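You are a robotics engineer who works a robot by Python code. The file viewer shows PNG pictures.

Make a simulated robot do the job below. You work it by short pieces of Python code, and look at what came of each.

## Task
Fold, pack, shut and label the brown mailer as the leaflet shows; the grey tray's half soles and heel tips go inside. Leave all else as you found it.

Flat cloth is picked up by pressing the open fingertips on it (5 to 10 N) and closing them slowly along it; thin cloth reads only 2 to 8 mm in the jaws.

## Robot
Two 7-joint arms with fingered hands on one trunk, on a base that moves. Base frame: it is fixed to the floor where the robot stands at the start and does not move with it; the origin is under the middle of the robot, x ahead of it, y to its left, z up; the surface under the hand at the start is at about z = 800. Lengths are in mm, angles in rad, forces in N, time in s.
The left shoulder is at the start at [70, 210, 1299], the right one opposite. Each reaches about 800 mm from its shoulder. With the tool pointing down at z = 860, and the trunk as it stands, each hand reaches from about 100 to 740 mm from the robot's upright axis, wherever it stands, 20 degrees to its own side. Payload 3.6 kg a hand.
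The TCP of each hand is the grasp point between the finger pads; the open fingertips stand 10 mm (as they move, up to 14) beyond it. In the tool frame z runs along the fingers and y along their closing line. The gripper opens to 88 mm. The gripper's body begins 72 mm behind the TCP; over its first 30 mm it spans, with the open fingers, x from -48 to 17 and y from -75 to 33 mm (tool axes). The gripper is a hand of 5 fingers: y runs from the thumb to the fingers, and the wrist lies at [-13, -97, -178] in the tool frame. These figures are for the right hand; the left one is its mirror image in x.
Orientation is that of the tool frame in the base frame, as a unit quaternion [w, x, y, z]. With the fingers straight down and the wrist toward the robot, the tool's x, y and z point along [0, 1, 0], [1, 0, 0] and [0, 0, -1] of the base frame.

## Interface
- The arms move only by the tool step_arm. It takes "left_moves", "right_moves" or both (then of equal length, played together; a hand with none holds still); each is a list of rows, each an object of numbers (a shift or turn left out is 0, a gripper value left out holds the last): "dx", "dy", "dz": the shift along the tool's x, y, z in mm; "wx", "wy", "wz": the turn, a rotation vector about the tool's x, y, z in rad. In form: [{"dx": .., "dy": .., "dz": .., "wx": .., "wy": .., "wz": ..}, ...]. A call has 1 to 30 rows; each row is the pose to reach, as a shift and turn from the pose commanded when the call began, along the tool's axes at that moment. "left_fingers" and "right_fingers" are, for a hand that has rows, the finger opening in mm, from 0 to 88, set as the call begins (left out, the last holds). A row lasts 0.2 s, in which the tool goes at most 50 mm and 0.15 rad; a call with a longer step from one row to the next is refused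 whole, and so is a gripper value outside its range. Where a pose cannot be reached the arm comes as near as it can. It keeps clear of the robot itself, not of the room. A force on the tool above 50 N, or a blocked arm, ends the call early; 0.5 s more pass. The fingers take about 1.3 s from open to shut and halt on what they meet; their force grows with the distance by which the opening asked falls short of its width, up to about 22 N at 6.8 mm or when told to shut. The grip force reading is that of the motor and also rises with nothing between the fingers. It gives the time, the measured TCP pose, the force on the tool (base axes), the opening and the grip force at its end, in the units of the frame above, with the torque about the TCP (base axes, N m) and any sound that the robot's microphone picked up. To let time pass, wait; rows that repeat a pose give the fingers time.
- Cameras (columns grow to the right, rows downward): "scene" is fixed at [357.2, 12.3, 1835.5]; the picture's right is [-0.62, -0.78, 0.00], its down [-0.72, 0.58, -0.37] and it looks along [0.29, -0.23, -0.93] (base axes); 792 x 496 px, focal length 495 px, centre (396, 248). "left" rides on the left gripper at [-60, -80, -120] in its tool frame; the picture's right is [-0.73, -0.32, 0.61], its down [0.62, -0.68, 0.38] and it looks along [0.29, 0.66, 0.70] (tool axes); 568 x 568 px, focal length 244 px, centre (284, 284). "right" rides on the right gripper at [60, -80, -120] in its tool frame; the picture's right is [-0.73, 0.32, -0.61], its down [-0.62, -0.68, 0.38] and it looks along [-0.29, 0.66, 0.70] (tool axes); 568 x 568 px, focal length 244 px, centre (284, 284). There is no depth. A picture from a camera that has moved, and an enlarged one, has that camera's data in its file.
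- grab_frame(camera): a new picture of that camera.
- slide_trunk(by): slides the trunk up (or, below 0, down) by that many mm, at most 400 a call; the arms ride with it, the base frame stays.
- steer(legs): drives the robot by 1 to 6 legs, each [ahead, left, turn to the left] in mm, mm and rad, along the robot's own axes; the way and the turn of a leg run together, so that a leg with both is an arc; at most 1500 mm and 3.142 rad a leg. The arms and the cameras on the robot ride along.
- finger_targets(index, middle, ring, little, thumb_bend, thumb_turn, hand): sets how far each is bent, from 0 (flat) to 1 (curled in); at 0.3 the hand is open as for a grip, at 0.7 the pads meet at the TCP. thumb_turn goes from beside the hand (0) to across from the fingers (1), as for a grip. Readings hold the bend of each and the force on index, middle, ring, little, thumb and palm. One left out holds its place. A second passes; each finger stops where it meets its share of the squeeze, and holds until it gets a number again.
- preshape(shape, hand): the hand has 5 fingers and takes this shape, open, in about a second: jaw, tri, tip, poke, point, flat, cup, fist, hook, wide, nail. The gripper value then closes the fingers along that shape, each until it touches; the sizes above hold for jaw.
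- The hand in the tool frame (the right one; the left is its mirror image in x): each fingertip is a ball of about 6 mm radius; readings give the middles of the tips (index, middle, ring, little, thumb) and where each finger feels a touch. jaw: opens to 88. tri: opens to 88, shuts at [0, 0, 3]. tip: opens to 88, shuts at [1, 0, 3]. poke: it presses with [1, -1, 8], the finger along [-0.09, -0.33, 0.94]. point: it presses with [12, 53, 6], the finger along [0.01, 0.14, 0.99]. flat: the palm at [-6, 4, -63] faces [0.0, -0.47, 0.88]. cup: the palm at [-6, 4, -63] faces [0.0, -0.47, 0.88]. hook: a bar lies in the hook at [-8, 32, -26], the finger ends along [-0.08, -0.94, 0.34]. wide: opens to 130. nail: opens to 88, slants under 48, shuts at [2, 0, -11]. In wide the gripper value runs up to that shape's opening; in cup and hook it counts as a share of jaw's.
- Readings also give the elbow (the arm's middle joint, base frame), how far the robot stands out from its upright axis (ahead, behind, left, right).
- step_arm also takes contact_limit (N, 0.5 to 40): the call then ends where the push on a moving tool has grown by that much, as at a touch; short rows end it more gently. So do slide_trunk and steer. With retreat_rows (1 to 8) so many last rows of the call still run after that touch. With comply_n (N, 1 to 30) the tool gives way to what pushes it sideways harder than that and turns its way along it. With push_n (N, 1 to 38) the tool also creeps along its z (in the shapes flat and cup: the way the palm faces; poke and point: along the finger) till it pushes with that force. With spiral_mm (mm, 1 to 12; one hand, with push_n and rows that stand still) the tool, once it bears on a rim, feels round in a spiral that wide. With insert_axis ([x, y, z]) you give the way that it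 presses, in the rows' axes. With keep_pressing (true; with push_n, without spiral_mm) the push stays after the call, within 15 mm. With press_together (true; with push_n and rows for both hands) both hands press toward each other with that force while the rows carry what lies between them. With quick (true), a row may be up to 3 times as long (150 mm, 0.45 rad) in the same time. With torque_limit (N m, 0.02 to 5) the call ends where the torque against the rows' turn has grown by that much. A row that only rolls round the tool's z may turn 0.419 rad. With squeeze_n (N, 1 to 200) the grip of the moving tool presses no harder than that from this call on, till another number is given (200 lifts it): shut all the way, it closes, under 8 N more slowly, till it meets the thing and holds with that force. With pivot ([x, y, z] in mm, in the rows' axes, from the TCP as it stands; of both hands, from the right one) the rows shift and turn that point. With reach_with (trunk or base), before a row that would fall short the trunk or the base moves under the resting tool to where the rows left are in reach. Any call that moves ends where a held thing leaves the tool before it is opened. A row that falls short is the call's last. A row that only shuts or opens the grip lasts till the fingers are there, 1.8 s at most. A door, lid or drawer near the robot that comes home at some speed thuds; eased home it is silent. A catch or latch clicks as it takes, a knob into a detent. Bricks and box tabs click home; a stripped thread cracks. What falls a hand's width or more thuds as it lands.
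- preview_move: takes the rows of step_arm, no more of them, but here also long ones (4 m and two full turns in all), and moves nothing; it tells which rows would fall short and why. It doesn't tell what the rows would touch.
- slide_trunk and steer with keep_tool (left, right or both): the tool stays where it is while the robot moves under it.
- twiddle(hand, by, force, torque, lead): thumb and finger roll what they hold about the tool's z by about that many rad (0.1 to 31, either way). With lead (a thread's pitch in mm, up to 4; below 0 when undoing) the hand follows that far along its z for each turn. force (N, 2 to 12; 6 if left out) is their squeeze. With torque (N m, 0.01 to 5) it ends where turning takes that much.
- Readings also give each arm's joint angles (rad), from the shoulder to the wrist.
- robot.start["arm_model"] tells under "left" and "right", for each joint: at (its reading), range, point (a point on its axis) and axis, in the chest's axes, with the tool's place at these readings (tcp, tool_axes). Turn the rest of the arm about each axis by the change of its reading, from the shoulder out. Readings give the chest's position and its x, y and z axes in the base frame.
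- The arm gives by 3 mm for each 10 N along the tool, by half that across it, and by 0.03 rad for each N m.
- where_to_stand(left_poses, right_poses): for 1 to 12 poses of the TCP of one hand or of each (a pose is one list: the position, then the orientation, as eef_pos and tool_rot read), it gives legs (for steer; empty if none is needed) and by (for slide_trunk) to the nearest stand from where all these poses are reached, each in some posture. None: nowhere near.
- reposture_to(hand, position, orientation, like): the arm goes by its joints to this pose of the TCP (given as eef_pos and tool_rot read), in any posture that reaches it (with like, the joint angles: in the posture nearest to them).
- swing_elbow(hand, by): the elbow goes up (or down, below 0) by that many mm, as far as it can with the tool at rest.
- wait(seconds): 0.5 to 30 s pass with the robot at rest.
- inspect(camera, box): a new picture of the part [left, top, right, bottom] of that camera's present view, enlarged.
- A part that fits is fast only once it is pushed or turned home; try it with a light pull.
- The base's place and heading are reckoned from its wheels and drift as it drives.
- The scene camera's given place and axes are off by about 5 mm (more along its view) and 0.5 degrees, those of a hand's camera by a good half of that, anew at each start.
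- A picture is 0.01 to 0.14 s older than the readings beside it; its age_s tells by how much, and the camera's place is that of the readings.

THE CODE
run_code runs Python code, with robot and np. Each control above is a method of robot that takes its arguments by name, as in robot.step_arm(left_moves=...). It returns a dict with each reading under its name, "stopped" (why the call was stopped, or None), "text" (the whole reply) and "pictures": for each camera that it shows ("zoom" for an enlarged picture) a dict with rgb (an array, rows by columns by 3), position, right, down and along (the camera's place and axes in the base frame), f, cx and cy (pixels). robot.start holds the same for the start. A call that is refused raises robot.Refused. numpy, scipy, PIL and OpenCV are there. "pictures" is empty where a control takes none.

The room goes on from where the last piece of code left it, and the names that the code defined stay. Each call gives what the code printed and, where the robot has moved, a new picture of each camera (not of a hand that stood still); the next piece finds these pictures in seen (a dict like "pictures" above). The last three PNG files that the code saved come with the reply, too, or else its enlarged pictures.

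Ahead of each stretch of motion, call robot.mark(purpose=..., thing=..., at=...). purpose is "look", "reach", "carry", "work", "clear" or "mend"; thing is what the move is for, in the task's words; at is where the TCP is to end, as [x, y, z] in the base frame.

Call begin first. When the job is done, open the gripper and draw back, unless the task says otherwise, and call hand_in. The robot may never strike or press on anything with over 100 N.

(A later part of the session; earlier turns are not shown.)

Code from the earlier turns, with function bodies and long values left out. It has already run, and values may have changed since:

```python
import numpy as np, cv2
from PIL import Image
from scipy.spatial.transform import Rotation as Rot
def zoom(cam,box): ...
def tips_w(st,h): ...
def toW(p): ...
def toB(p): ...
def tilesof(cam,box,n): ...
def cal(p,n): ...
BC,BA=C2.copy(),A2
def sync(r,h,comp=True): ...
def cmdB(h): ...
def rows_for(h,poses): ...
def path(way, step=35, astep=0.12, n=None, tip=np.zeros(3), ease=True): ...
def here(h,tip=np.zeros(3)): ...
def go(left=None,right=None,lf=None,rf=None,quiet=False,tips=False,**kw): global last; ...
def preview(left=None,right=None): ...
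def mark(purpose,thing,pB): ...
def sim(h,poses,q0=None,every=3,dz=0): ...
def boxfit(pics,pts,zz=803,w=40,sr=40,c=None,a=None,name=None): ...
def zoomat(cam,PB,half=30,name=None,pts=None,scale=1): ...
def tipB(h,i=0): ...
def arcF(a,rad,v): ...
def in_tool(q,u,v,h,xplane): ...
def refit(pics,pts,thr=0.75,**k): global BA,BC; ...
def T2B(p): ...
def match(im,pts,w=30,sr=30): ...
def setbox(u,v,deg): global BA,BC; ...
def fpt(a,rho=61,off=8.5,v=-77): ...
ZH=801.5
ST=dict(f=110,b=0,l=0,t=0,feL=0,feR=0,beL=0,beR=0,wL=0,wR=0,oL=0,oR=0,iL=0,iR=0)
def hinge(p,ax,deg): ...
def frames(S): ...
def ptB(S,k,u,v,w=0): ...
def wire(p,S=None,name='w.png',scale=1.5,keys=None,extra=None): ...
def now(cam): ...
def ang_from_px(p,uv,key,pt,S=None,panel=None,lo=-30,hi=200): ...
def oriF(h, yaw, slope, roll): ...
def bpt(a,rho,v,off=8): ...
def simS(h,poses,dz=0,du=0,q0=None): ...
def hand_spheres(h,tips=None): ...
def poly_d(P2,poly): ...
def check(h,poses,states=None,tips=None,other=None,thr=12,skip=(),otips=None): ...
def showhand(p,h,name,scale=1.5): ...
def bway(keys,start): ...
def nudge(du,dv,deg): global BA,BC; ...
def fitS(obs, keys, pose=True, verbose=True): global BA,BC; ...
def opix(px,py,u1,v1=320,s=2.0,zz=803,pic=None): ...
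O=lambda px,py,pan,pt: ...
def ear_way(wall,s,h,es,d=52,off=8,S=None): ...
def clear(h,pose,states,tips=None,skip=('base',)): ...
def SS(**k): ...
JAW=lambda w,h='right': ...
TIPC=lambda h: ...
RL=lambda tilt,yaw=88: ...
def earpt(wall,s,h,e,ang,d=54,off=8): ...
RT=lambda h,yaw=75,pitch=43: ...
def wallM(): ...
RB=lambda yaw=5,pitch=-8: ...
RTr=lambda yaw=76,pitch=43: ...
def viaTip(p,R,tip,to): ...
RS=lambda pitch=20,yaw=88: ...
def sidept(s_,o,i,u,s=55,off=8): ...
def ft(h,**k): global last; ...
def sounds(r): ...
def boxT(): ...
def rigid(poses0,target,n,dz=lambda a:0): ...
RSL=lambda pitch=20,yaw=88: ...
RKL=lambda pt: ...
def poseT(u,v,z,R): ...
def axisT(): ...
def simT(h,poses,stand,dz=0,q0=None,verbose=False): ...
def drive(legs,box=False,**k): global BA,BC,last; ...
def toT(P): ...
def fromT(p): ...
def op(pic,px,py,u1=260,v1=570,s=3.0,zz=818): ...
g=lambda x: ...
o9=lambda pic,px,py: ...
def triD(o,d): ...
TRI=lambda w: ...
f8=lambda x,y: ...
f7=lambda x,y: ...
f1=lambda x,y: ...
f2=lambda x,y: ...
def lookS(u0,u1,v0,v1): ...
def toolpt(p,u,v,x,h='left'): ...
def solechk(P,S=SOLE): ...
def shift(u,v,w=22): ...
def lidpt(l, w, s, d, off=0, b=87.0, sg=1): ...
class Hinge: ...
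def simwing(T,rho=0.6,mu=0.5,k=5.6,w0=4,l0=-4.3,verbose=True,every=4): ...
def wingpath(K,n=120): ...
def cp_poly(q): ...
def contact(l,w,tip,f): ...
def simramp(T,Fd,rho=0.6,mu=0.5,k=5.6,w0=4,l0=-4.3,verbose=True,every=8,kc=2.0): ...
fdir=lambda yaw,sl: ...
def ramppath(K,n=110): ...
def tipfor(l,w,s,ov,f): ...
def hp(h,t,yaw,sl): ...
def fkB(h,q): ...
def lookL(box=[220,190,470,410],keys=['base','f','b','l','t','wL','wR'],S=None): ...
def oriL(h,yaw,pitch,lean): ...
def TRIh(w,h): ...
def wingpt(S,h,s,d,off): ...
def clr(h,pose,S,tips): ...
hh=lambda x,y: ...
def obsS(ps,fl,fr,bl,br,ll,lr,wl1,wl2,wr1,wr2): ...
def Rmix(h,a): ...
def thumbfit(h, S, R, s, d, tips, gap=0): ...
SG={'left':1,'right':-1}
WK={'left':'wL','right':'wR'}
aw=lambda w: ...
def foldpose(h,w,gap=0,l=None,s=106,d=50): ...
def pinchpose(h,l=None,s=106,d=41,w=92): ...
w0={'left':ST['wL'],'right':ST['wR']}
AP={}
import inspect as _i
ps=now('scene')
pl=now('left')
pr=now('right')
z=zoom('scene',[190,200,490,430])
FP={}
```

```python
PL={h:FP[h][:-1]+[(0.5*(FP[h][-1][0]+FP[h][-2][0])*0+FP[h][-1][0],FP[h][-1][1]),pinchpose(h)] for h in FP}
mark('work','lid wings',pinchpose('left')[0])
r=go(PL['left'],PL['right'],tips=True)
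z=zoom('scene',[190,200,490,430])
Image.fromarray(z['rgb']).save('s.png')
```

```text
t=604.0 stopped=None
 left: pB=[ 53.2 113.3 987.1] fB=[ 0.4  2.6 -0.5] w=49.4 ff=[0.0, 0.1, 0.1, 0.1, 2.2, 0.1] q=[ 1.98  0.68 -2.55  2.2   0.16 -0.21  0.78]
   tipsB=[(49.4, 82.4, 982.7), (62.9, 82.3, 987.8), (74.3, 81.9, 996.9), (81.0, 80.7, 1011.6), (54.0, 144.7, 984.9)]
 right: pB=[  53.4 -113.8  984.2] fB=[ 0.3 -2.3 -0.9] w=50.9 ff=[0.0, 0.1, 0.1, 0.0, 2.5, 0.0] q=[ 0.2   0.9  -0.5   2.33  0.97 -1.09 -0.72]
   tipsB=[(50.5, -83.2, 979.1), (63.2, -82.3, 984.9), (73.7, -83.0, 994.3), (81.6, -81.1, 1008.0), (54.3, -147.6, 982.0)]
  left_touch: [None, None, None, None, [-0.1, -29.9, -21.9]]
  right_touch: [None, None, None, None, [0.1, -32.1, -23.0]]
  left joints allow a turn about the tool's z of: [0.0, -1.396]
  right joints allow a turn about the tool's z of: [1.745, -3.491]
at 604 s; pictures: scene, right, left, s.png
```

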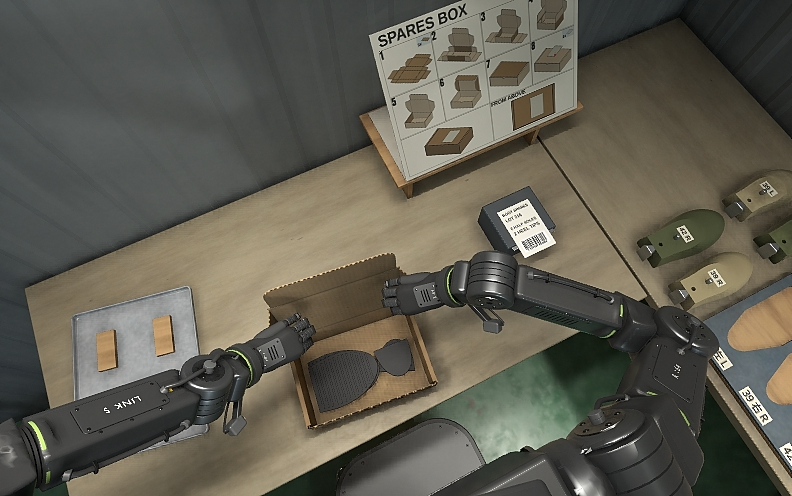

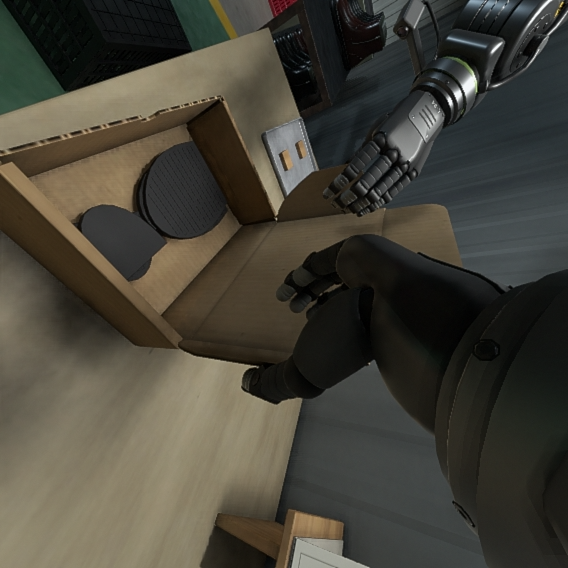

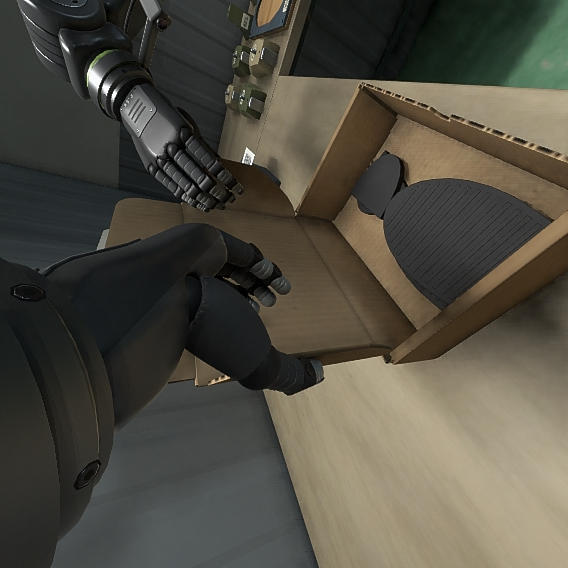

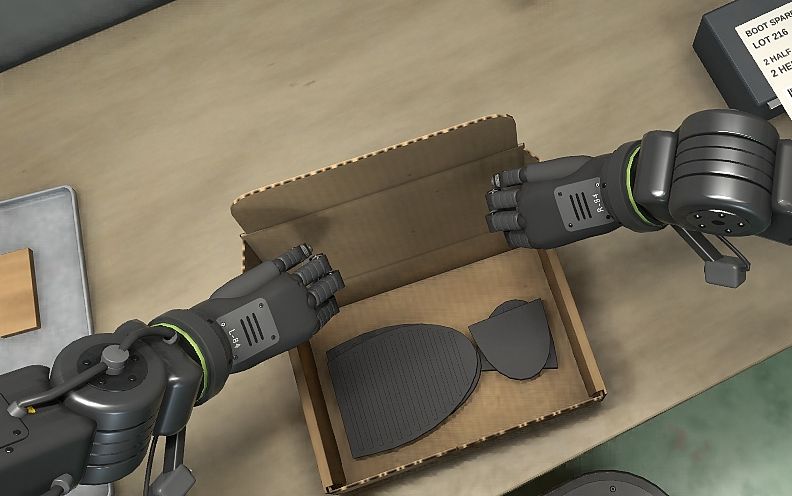

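```python
ps=now('scene'); pl=now('left'); pr=now('right')
z=cal(zoom('scene',[240,230,460,450]),'scene')
print(z['rgb'].shape)
wire(z,name='w.png',scale=1.8,keys=['base','l','t','oL','oR','f'])
Image.fromarray(cv2.resize(z['rgb'],None,fx=1.8,fy=1.8,interpolation=cv2.INTER_CUBIC)).save('s.png')
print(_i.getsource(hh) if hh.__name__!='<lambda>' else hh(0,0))
```

```text
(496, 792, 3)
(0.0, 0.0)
at 604 s; pictures: w.png, s.png
```

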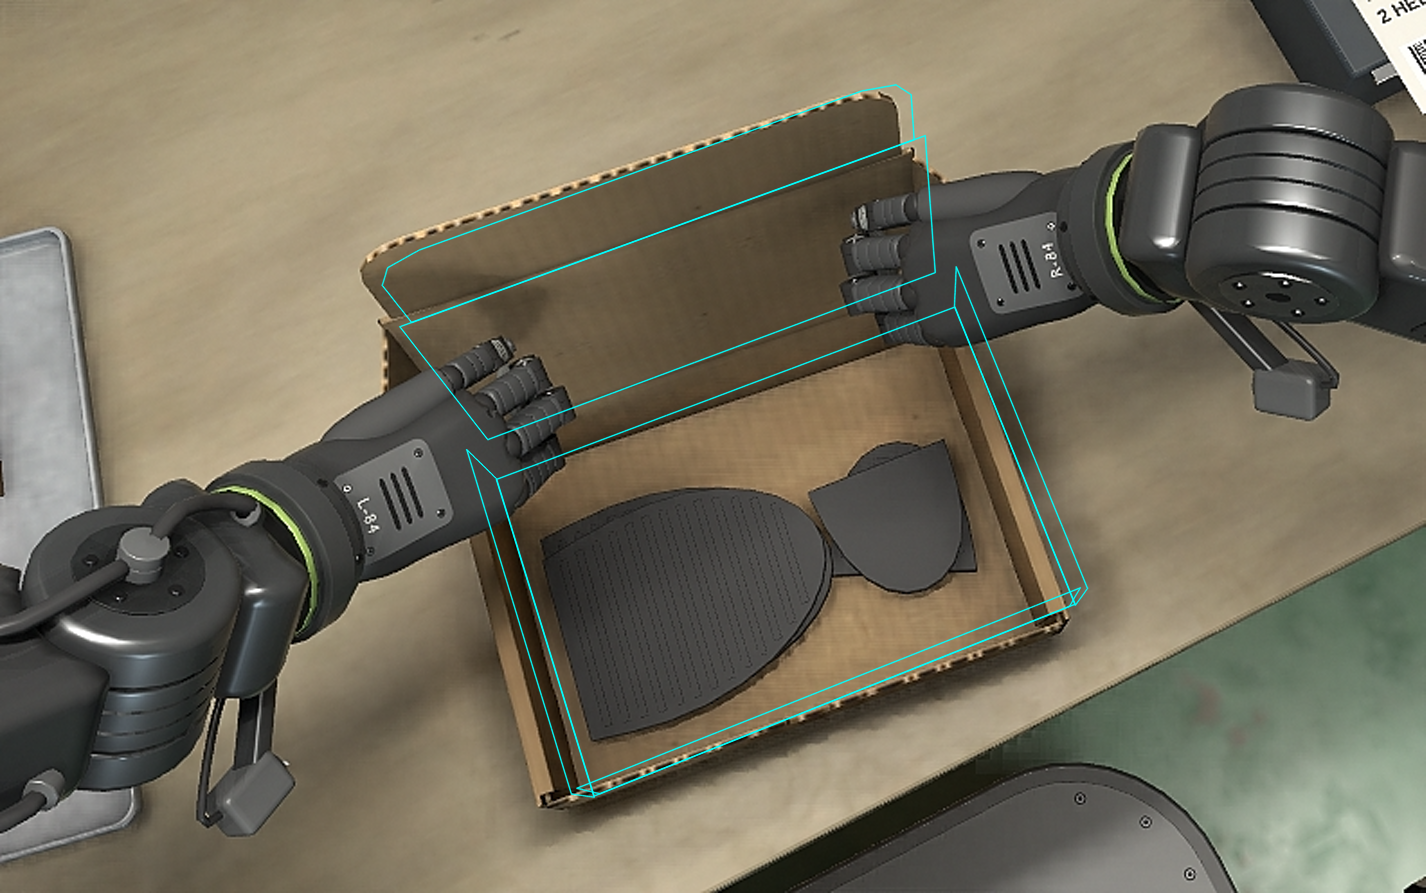

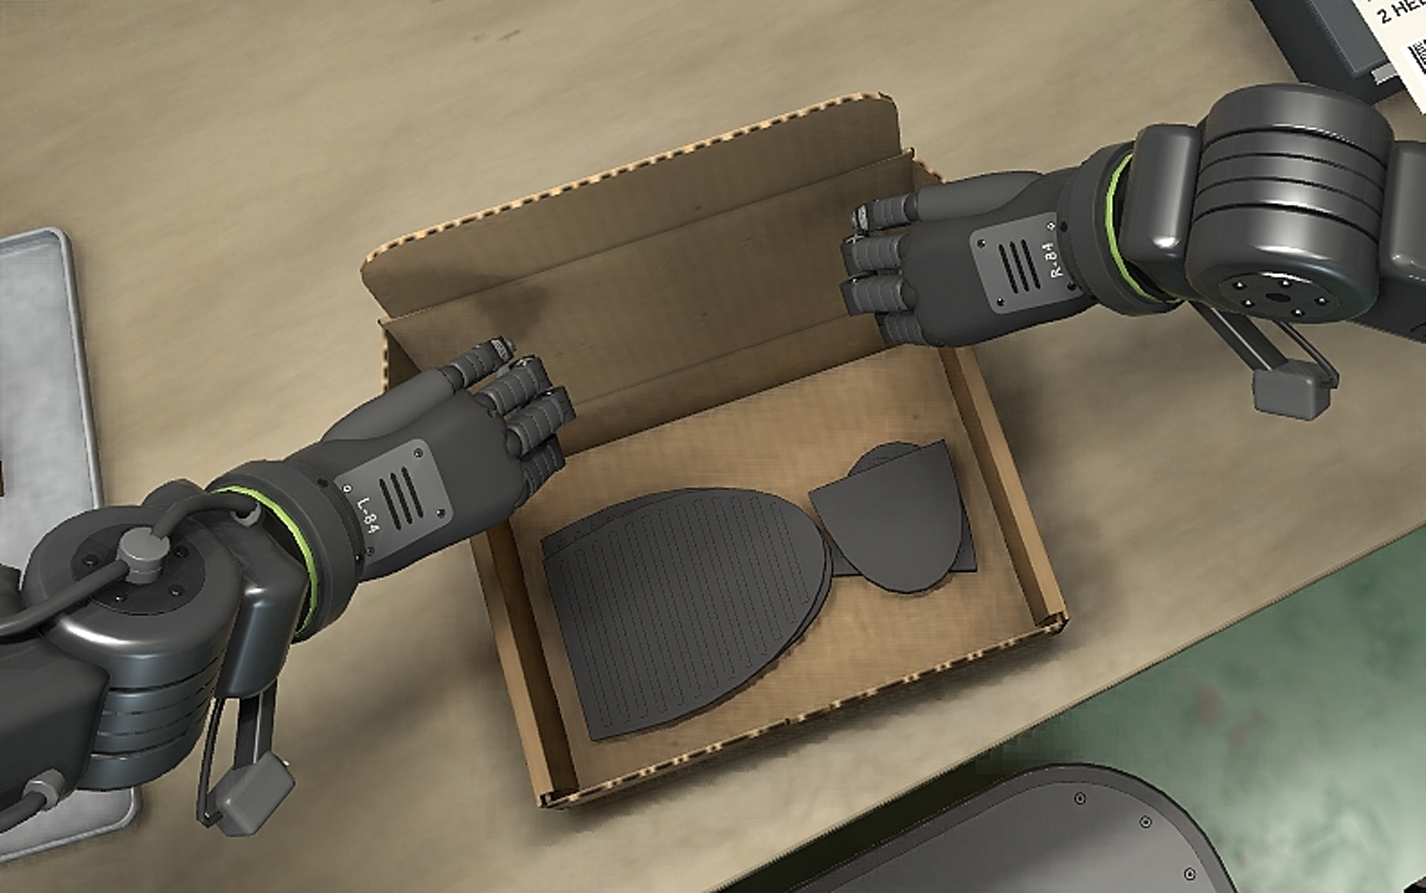

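```python
k=1.8
obs=[(z,(538/k,798/k),'oL',(-83,197,-1)),(z,(1066/k,611/k),'oR',(-83,-197,-1)),(z,(380/k,322/k),'l',(311.7,115)),(z,(913/k,149/k),'l',(311.7,-115))]
b0=(BC.copy(),BA)
fitS(obs,['l'])
print(boxT())
for h in('left','right'): print(h,cmdB(h)[0].round(1))
ST['wL']=58;ST['wR']=60
wire(z,name='w.png',scale=1.8,keys=['base','l','t','oL','oR','f','wL','wR'])
wire(pl,name='l.png',scale=1.8,keys=['l','t','oL','oR','f','wL','wR'])
wire(pr,name='r.png',scale=1.8,keys=['l','t','oL','oR','f','wL','wR'])
```

```text
box in table frame [-79.    9.5] -7.11
{'l': -4.1} res mm [0.3 0.3 0.2 0.1]
(array([-79.026,   9.533]), np.float64(-7.112619437112449))
left [ 49.7 104.7 983.9]
right [  58.3 -122.3  983.9]
at 604 s; pictures: w.png, l.png, r.png
```

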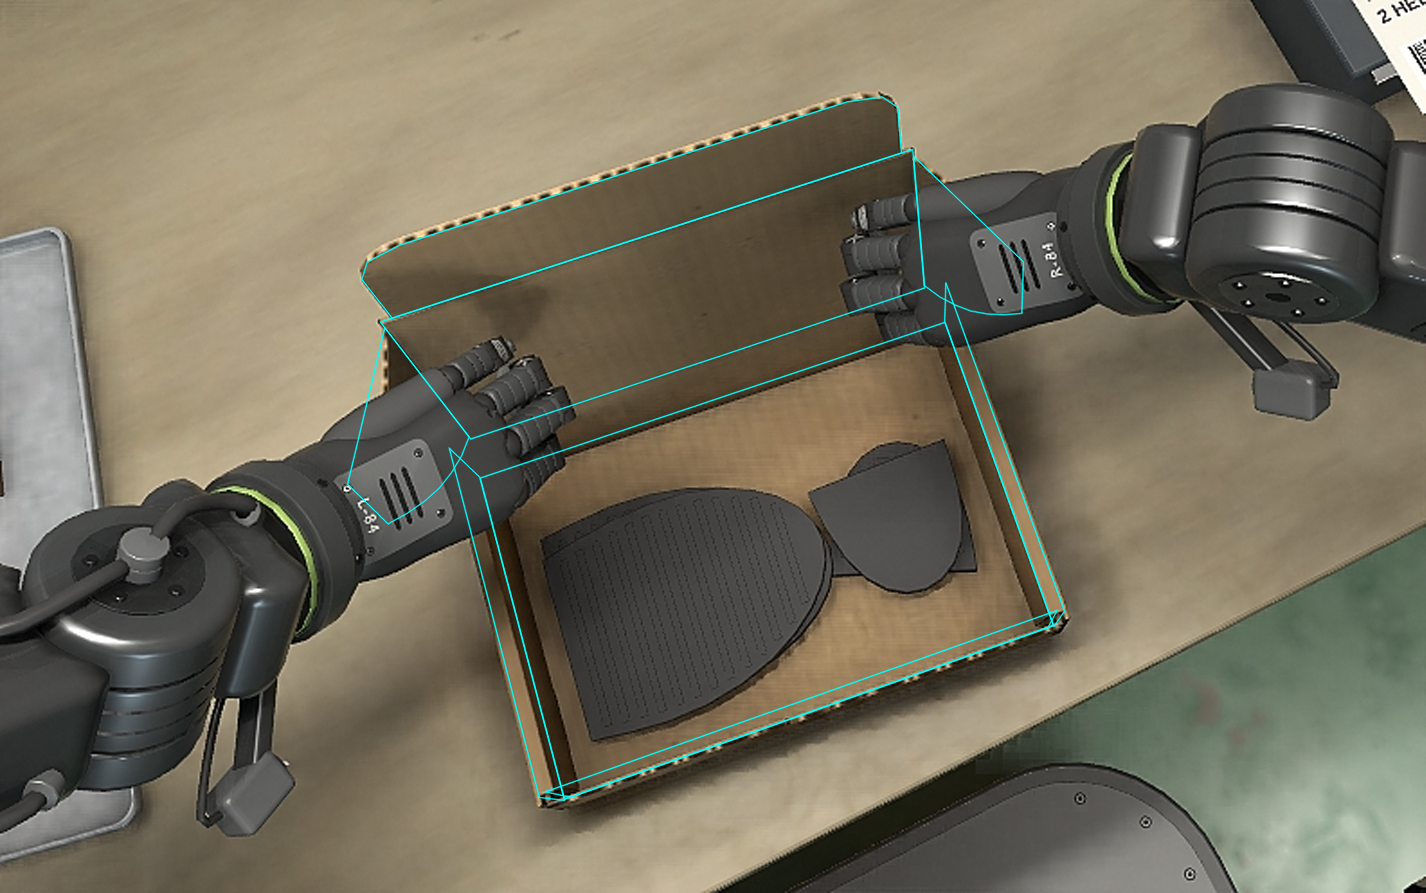

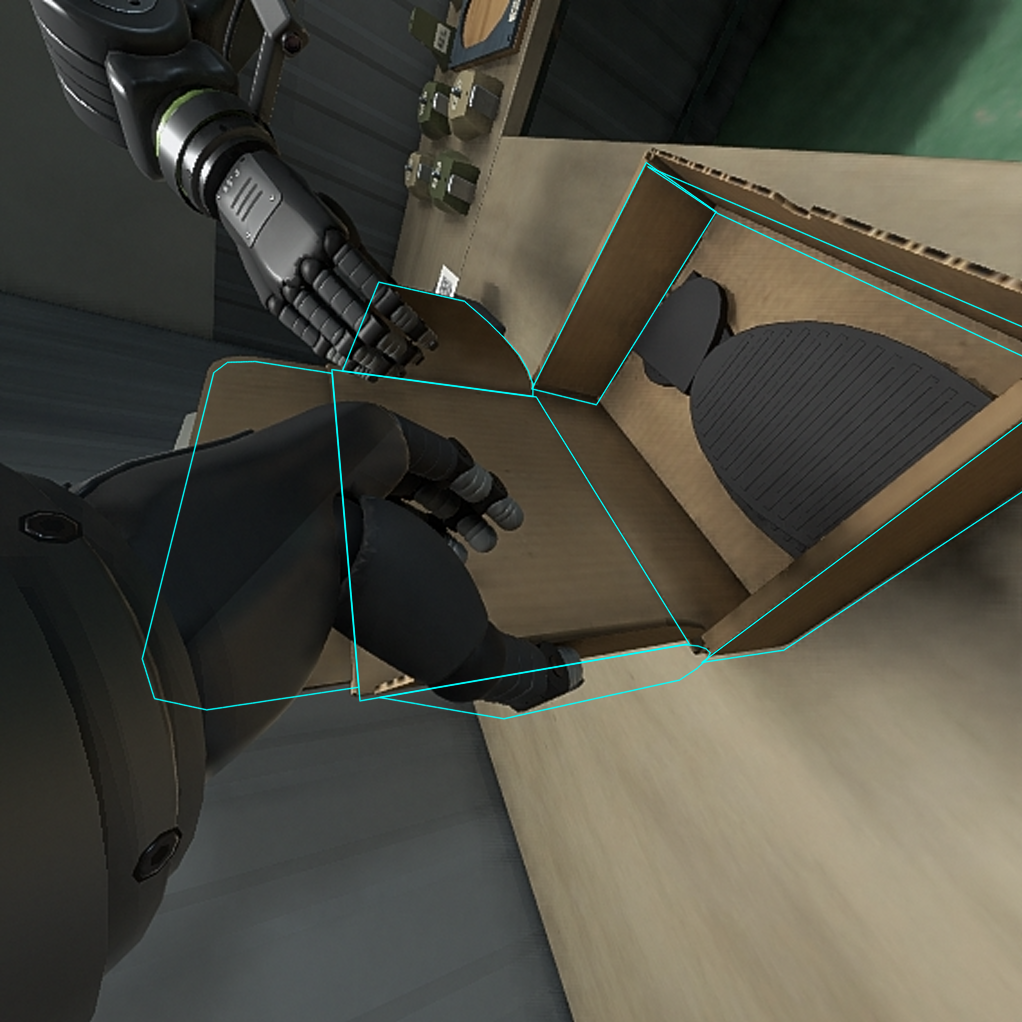

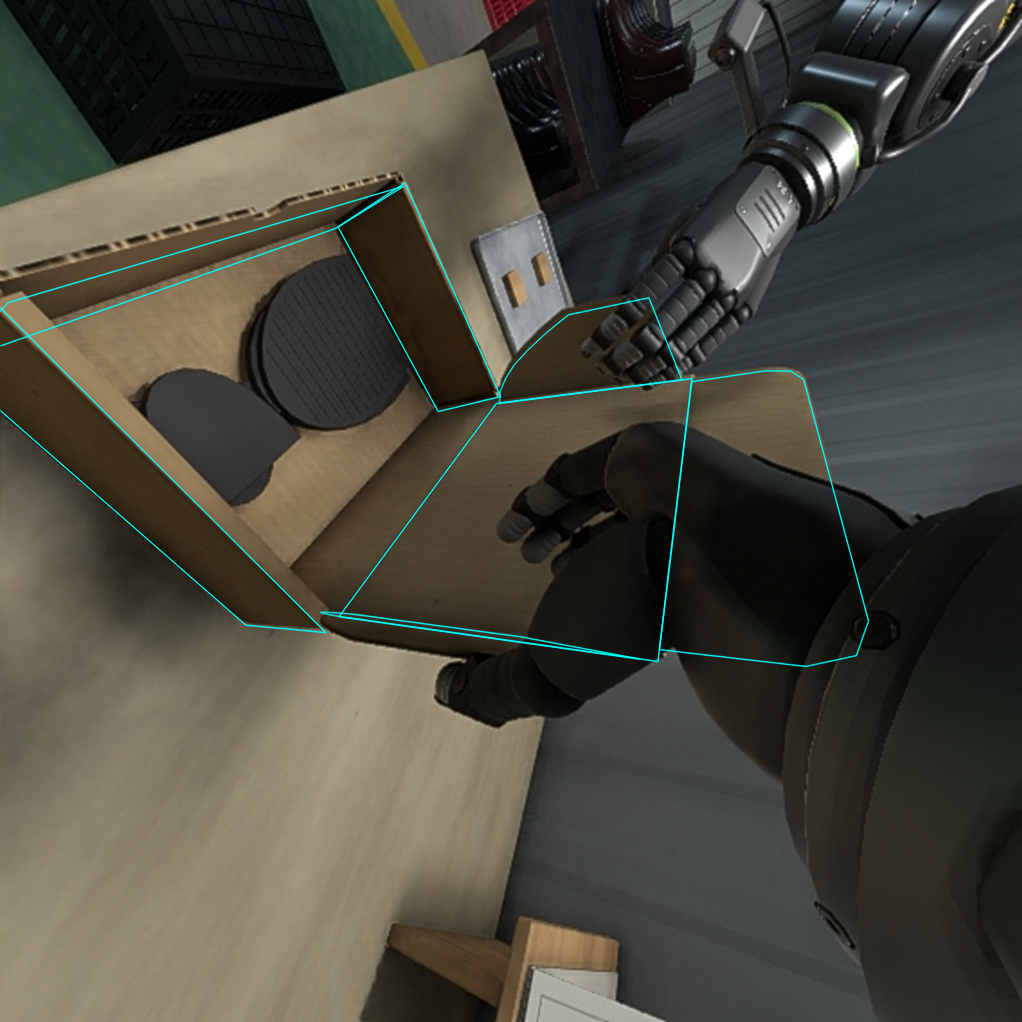

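```python
mark('work','lid wings',cmdB('left')[0])
PLl=cmdB('left');PLr=cmdB('right')
r=go([PLl]*3,[PLr]*3,lf=0,rf=0,squeeze_n=12,tips=True)
print(r['left_fingertips'],r['right_fingertips'])
z=cal(zoom('scene',[240,230,460,450]),'scene')
Image.fromarray(cv2.resize(z['rgb'],None,fx=1.8,fy=1.8,interpolation=cv2.INTER_CUBIC)).save('s.png')
```

```text
t=607.5 stopped=None
 left: pB=[ 50.2 104.9 986.6] fB=[0.2 0.3 1.5] w=0.1 ff=[5.2, 3.7, 0.2, 0.1, 10.1, 0.0] q=[ 1.98  0.68 -2.55  2.2   0.17 -0.2   0.78]
   tipsB=[(45.7, 110.6, 983.5), (60.2, 108.5, 988.1), (70.8, 107.1, 996.7), (78.6, 106.1, 1010.9), (50.5, 120.2, 984.6)]
 right: pB=[  59.6 -121.5  985.9] fB=[-0.9 -0.4 -0.1] w=2.0 ff=[2.6, 4.9, 1.1, 0.3, 8.7, 0.0] q=[ 0.2   0.9  -0.5   2.33  0.98 -1.1  -0.73]
   tipsB=[(57.1, -129.2, 984.7), (69.8, -122.8, 987.5), (80.8, -119.9, 994.8), (86.8, -117.3, 1010.0), (60.5, -140.1, 983.8)]
  left_mean force: [0.76, 1.33, -0.18]
  left_touch: [[-5.0, -8.2, 1.2], [10.9, -6.6, 2.6], None, None, [0.4, -11.0, 1.9]]
  right_mean force: [-0.58, -1.29, -0.65]
  right_touch: [[2.5, -11.0, 0.4], [-12.7, -4.7, 6.8], [-24.9, -3.2, 1.5], None, [1.7, -14.8, 1.8]]
  left joints allow a turn about the tool's z of: [0.0, -1.396]
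  right joints allow a turn about the tool's z of: [1.745, -3.491]
[[-5.1, -5.8, 1.0], [9.8, -3.2, 3.0], [23.0, -1.3, -0.3], [36.1, 0.1, -9.8], [0.0, -15.2, 2.1]] [[3.1, -7.6, -0.1], [-9.9, -1.7, 2.8], [-23.0, 0.7, 0.9], [-35.0, 3.1, -10.3], [0.7, -18.7, 2.0]]
at 607 s; pictures: scene, right, left, s.png
```

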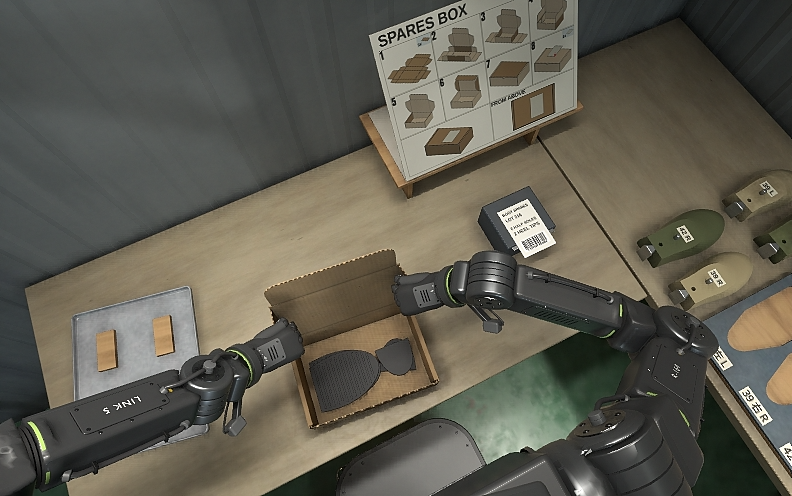

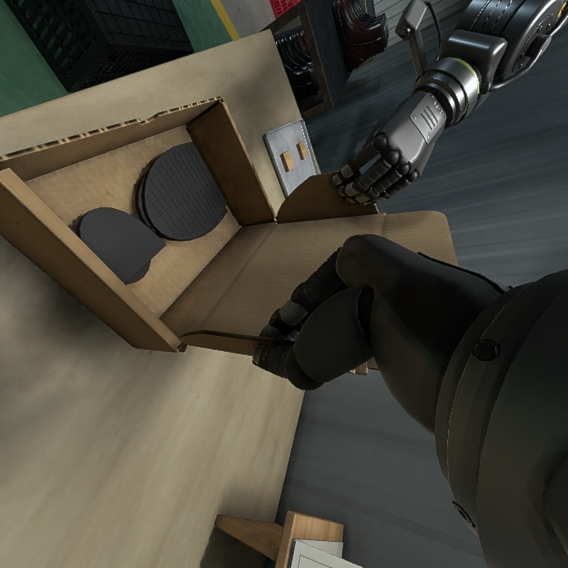

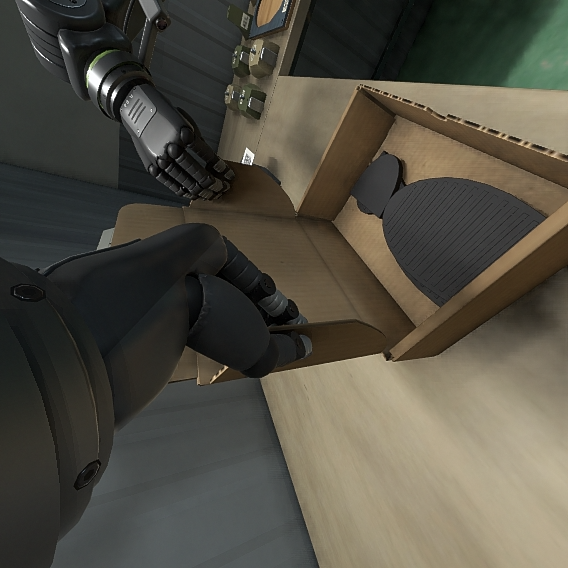

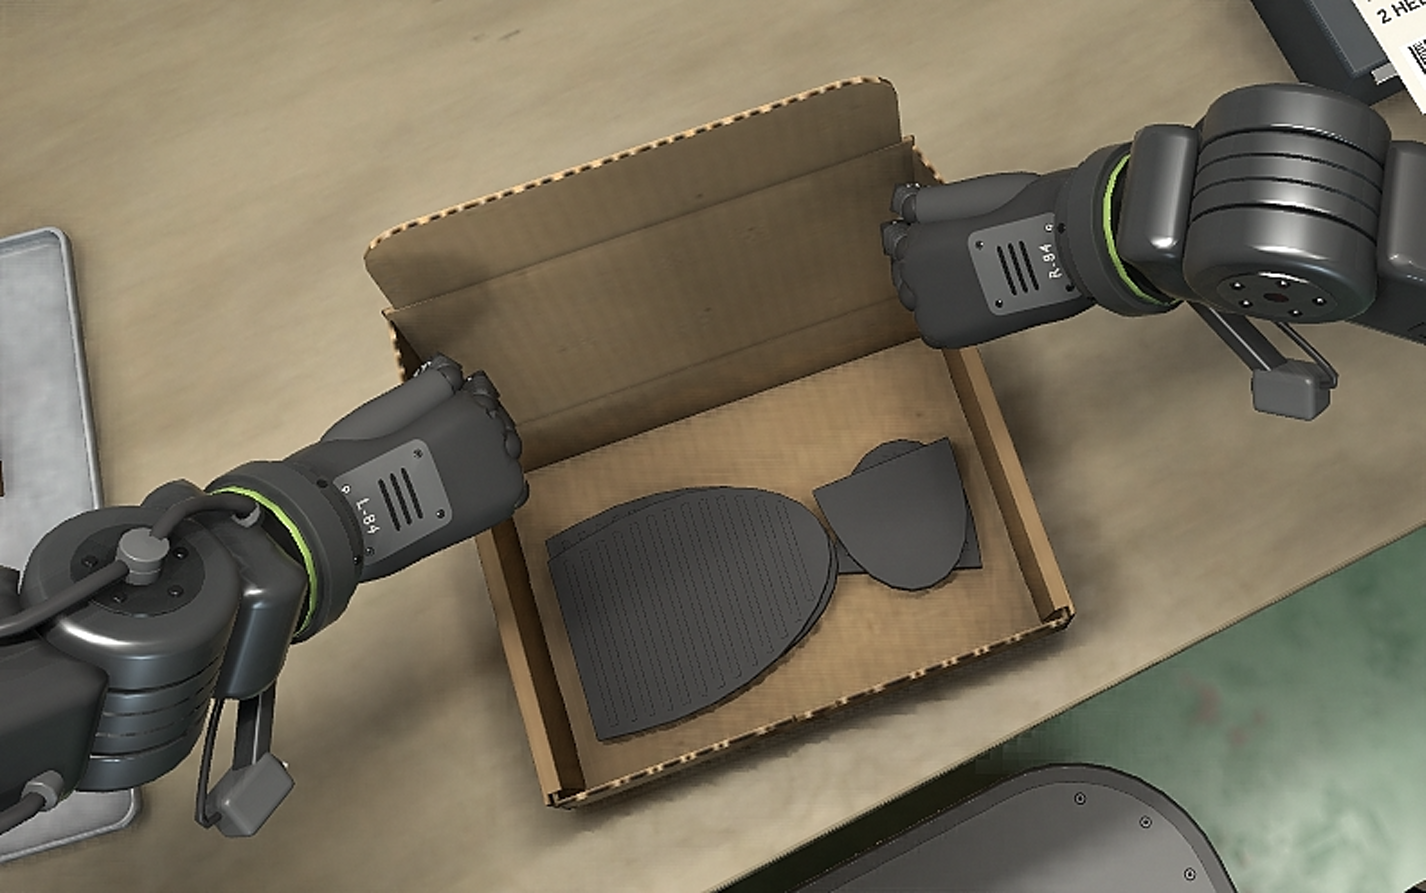

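```python
obs=[(z,(545/k,797/k),'oL',(-83,197,-1)),(z,(1073/k,606/k),'oR',(-83,-197,-1)),(z,(383/k,312/k),'l',(311.7,115)),(z,(913/k,137/k),'l',(311.7,-115))]
fitS(obs,['l'])
G={}
for h in('left','right'):
    T=np.array([toB(t) for t in tips_w(r,h)])
    pc=0.5*(T[0]+T[4]); print(h,'pinch centre',pc.round(1),'cmd',cmdB(h)[0].round(1),'meas',toB(r[h+'_eef_pos']).round(1))
    Y=(np.linalg.inv(frames(ST)['l'])@np.r_[pc,1])[:3]
    s=Y[0]-152.2; dv=abs(Y[1])-115; dn=Y[2]-ZH
    print('  s',s,'d',np.hypot(dv,dn),'w',np.degrees(np.arctan2(dn,dv)))
    ST[WK[h]]=round(float(np.degrees(np.arctan2(dn,dv))),1); G[h]=(s,np.hypot(dv,dn))
pl=now('left');pr=now('right')
wire(z,name='w.png',scale=1.8,keys=['base','l','t','oL','oR','f','wL','wR'])
wire(pl,name='l.png',scale=1.8,keys=['l','t','oL','oR','f','wL','wR'])
wire(pr,name='r.png',scale=1.8,keys=['l','t','oL','oR','f','wL','wR'])
```

```text
box in table frame [-79.2   6.7] -6.71
{'l': -5.7} res mm [0.1 0.2 0.2 0.1]
left pinch centre [ 48.7 117.8 984.1] cmd [ 50.3 107.1 983.9] meas [ 50.7 107.4 986.6]
  s 106.07024162963472 d 50.30538533841552 w 86.81814540932218
right pinch centre [  57.7 -132.3  984.2] cmd [  57.2 -119.9  983.9] meas [  58.6 -119.1  985.9]
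  s 107.44966692548684 d 44.85639603859267 w 67.3547473687251
at 607 s; pictures: w.png, l.png, r.png
```

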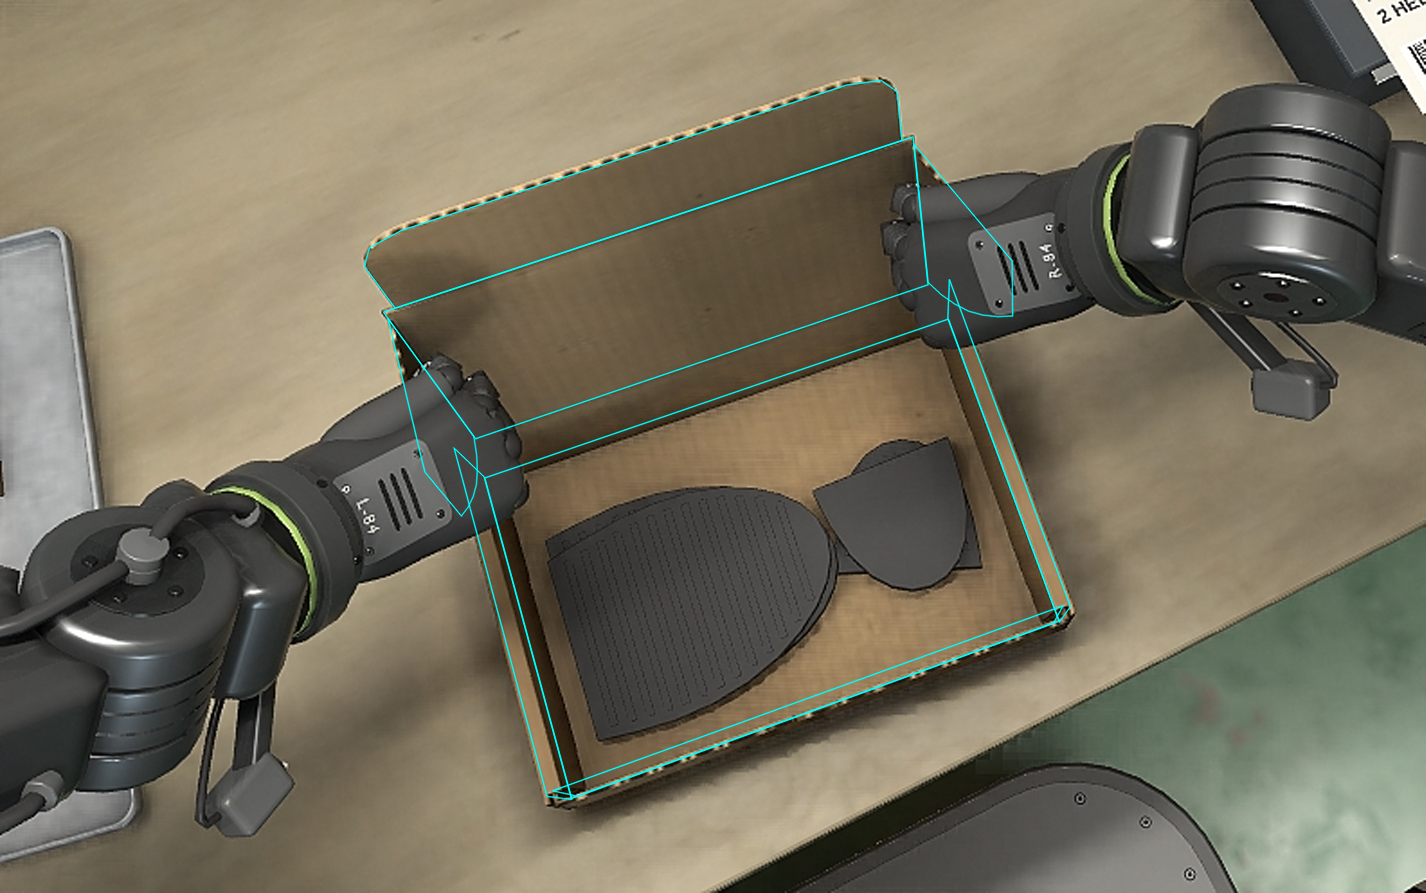

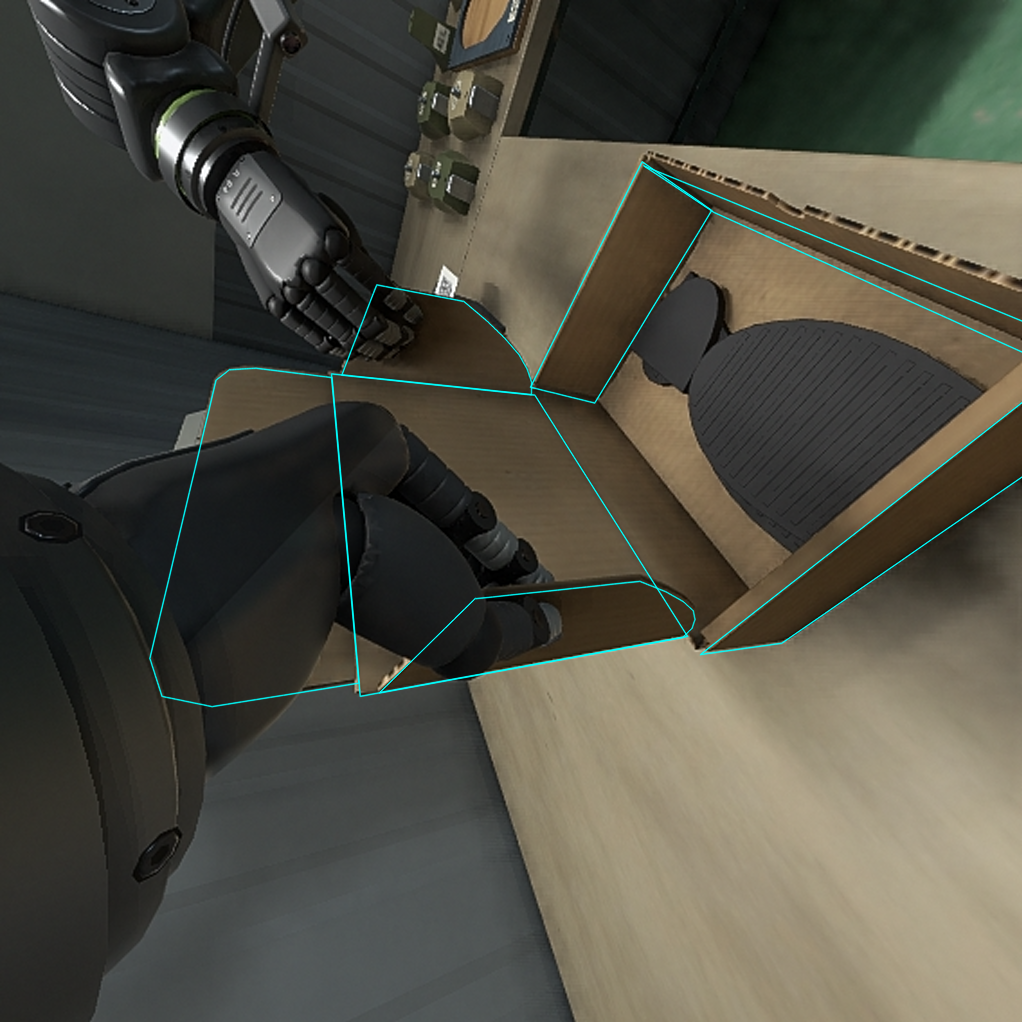

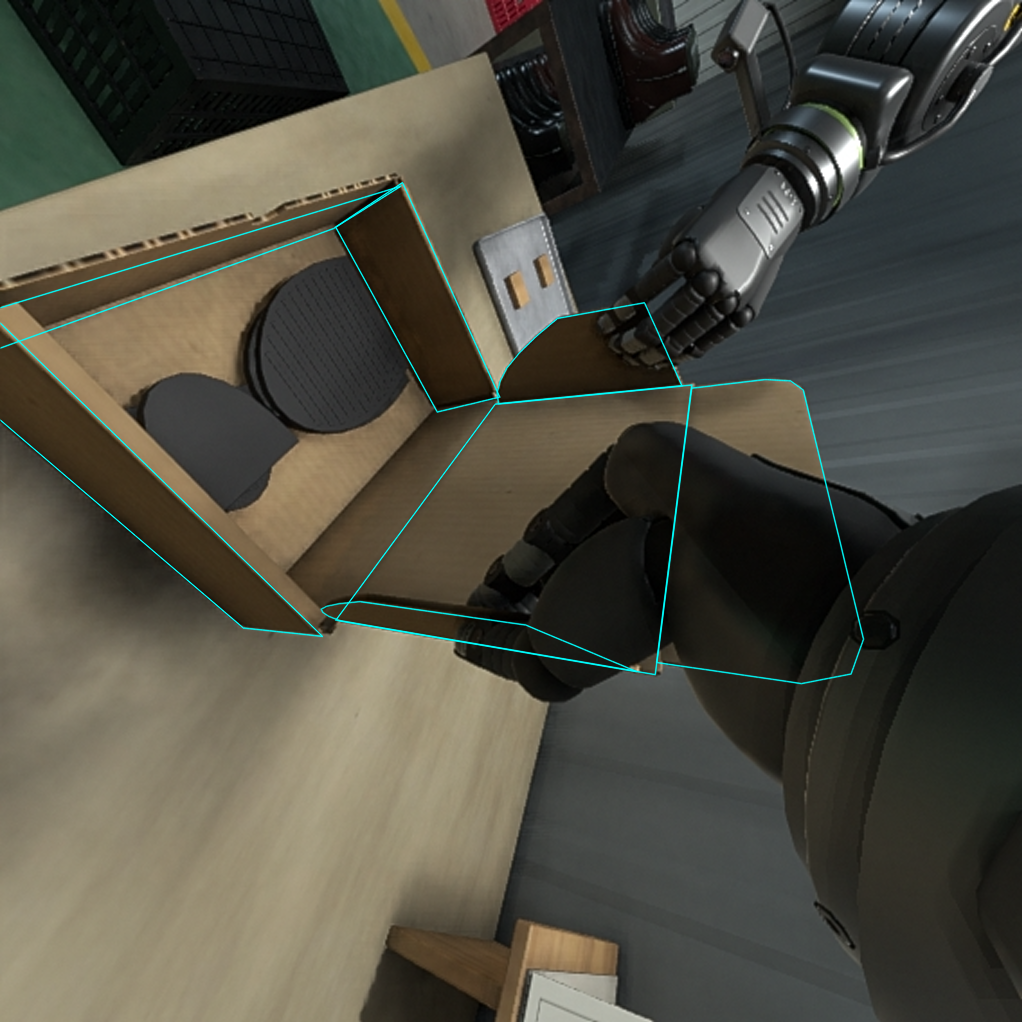

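```python
OFF={}
for h in('left','right'):
    T=np.array([toB(t) for t in tips_w(r,h)]); pc=0.5*(T[0]+T[4]); p,R=cmdB(h); OFF[h]=R.T@(pc-p)
def holdpose(h,w,l):
    S=SS(**{WK[h]:w}); S['l']=-3.5; R=Rmix(h,1); pc=wingpt(S,h,G[h][0],G[h][1],0); p=pc-R@OFF[h]
    Fa=frames(dict(S,l=l))['l']@np.linalg.inv(frames(S)['l']); return Fa[:3,:3]@p+Fa[:3,3],Fa[:3,:3]@R
l0=ST['l']
P={}
for h in('left','right'):
    w1=ST[WK[h]]; p0,R0_=cmdB(h); a=np.array([0.15,0.4,0.65,0.88,1.0]); P[h]=[]
    for x in a:
        p,R=holdpose(h,w1+(95-w1)*x,l0+2*x); pa,Ra=holdpose(h,w1,l0)
        dR=Rot.from_matrix(Ra.T@R0_).as_rotvec()
        P[h].append((p+(p0-pa)*(1-x),R@Rot.from_rotvec(dR*(1-x)).as_matrix()))
    print(h,[q[0].round(1) for q in P[h]])
mark('work','lid wings',P['right'][-1][0])
r=go(P['left'],P['right'],tips=True)
z=cal(zoom('scene',[240,230,460,450]),'scene')
Image.fromarray(cv2.resize(z['rgb'],None,fx=1.8,fy=1.8,interpolation=cv2.INTER_CUBIC)).save('s.png')
```

```text
left [array([ 49.6, 106. , 983.7]), array([ 48.5, 104.2, 983.4]), array([ 47.5, 102.4, 983.1]), array([ 46.6, 100.8, 982.8]), array([ 46.2,  99.9, 982.6])]
right [array([  55.5, -116.9,  983.9]), array([  53.3, -111.6,  983.8]), array([  51.6, -106.3,  983.7]), array([  50.7, -101.3,  983.4]), array([ 50.4, -98.7, 983.3])]
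t=609.0 stopped=None
 left: pB=[ 45.8 102.1 985. ] fB=[-0.8  1.8  2.3] w=0.8 ff=[6.2, 2.9, 0.0, 0.1, 11.4, 0.1] q=[ 1.97  0.66 -2.55  2.2   0.16 -0.2   0.77]
   tipsB=[(41.4, 106.5, 982.4), (56.1, 106.1, 987.3), (66.6, 103.5, 995.0), (74.4, 102.1, 1009.2), (45.7, 117.3, 982.6)]
 right: pB=[ 51.7 -99.7 984.3] fB=[-1.3 -1.9  3.5] w=1.0 ff=[5.6, 1.2, 0.0, 0.0, 9.0, 0.0] q=[ 0.23  0.82 -0.55  2.35  0.87 -1.16 -0.64]
   tipsB=[(47.9, -104.5, 983.0), (60.0, -105.3, 987.4), (72.1, -99.9, 994.6), (80.0, -95.9, 1009.4), (50.6, -116.8, 982.0)]
  left_touch: [[-5.1, -8.1, 1.4], [9.1, -8.2, 1.8], None, None, [-1.1, -10.9, 2.3]]
  right_touch: [[3.5, -9.5, 0.6], [-9.3, -10.3, 1.1], None, None, [2.5, -12.2, 1.6]]
  left joints allow a turn about the tool's z of: [0.0, -1.396]
  right joints allow a turn about the tool's z of: [1.571, -3.665]
at 609 s; pictures: scene, right, left, s.png
```

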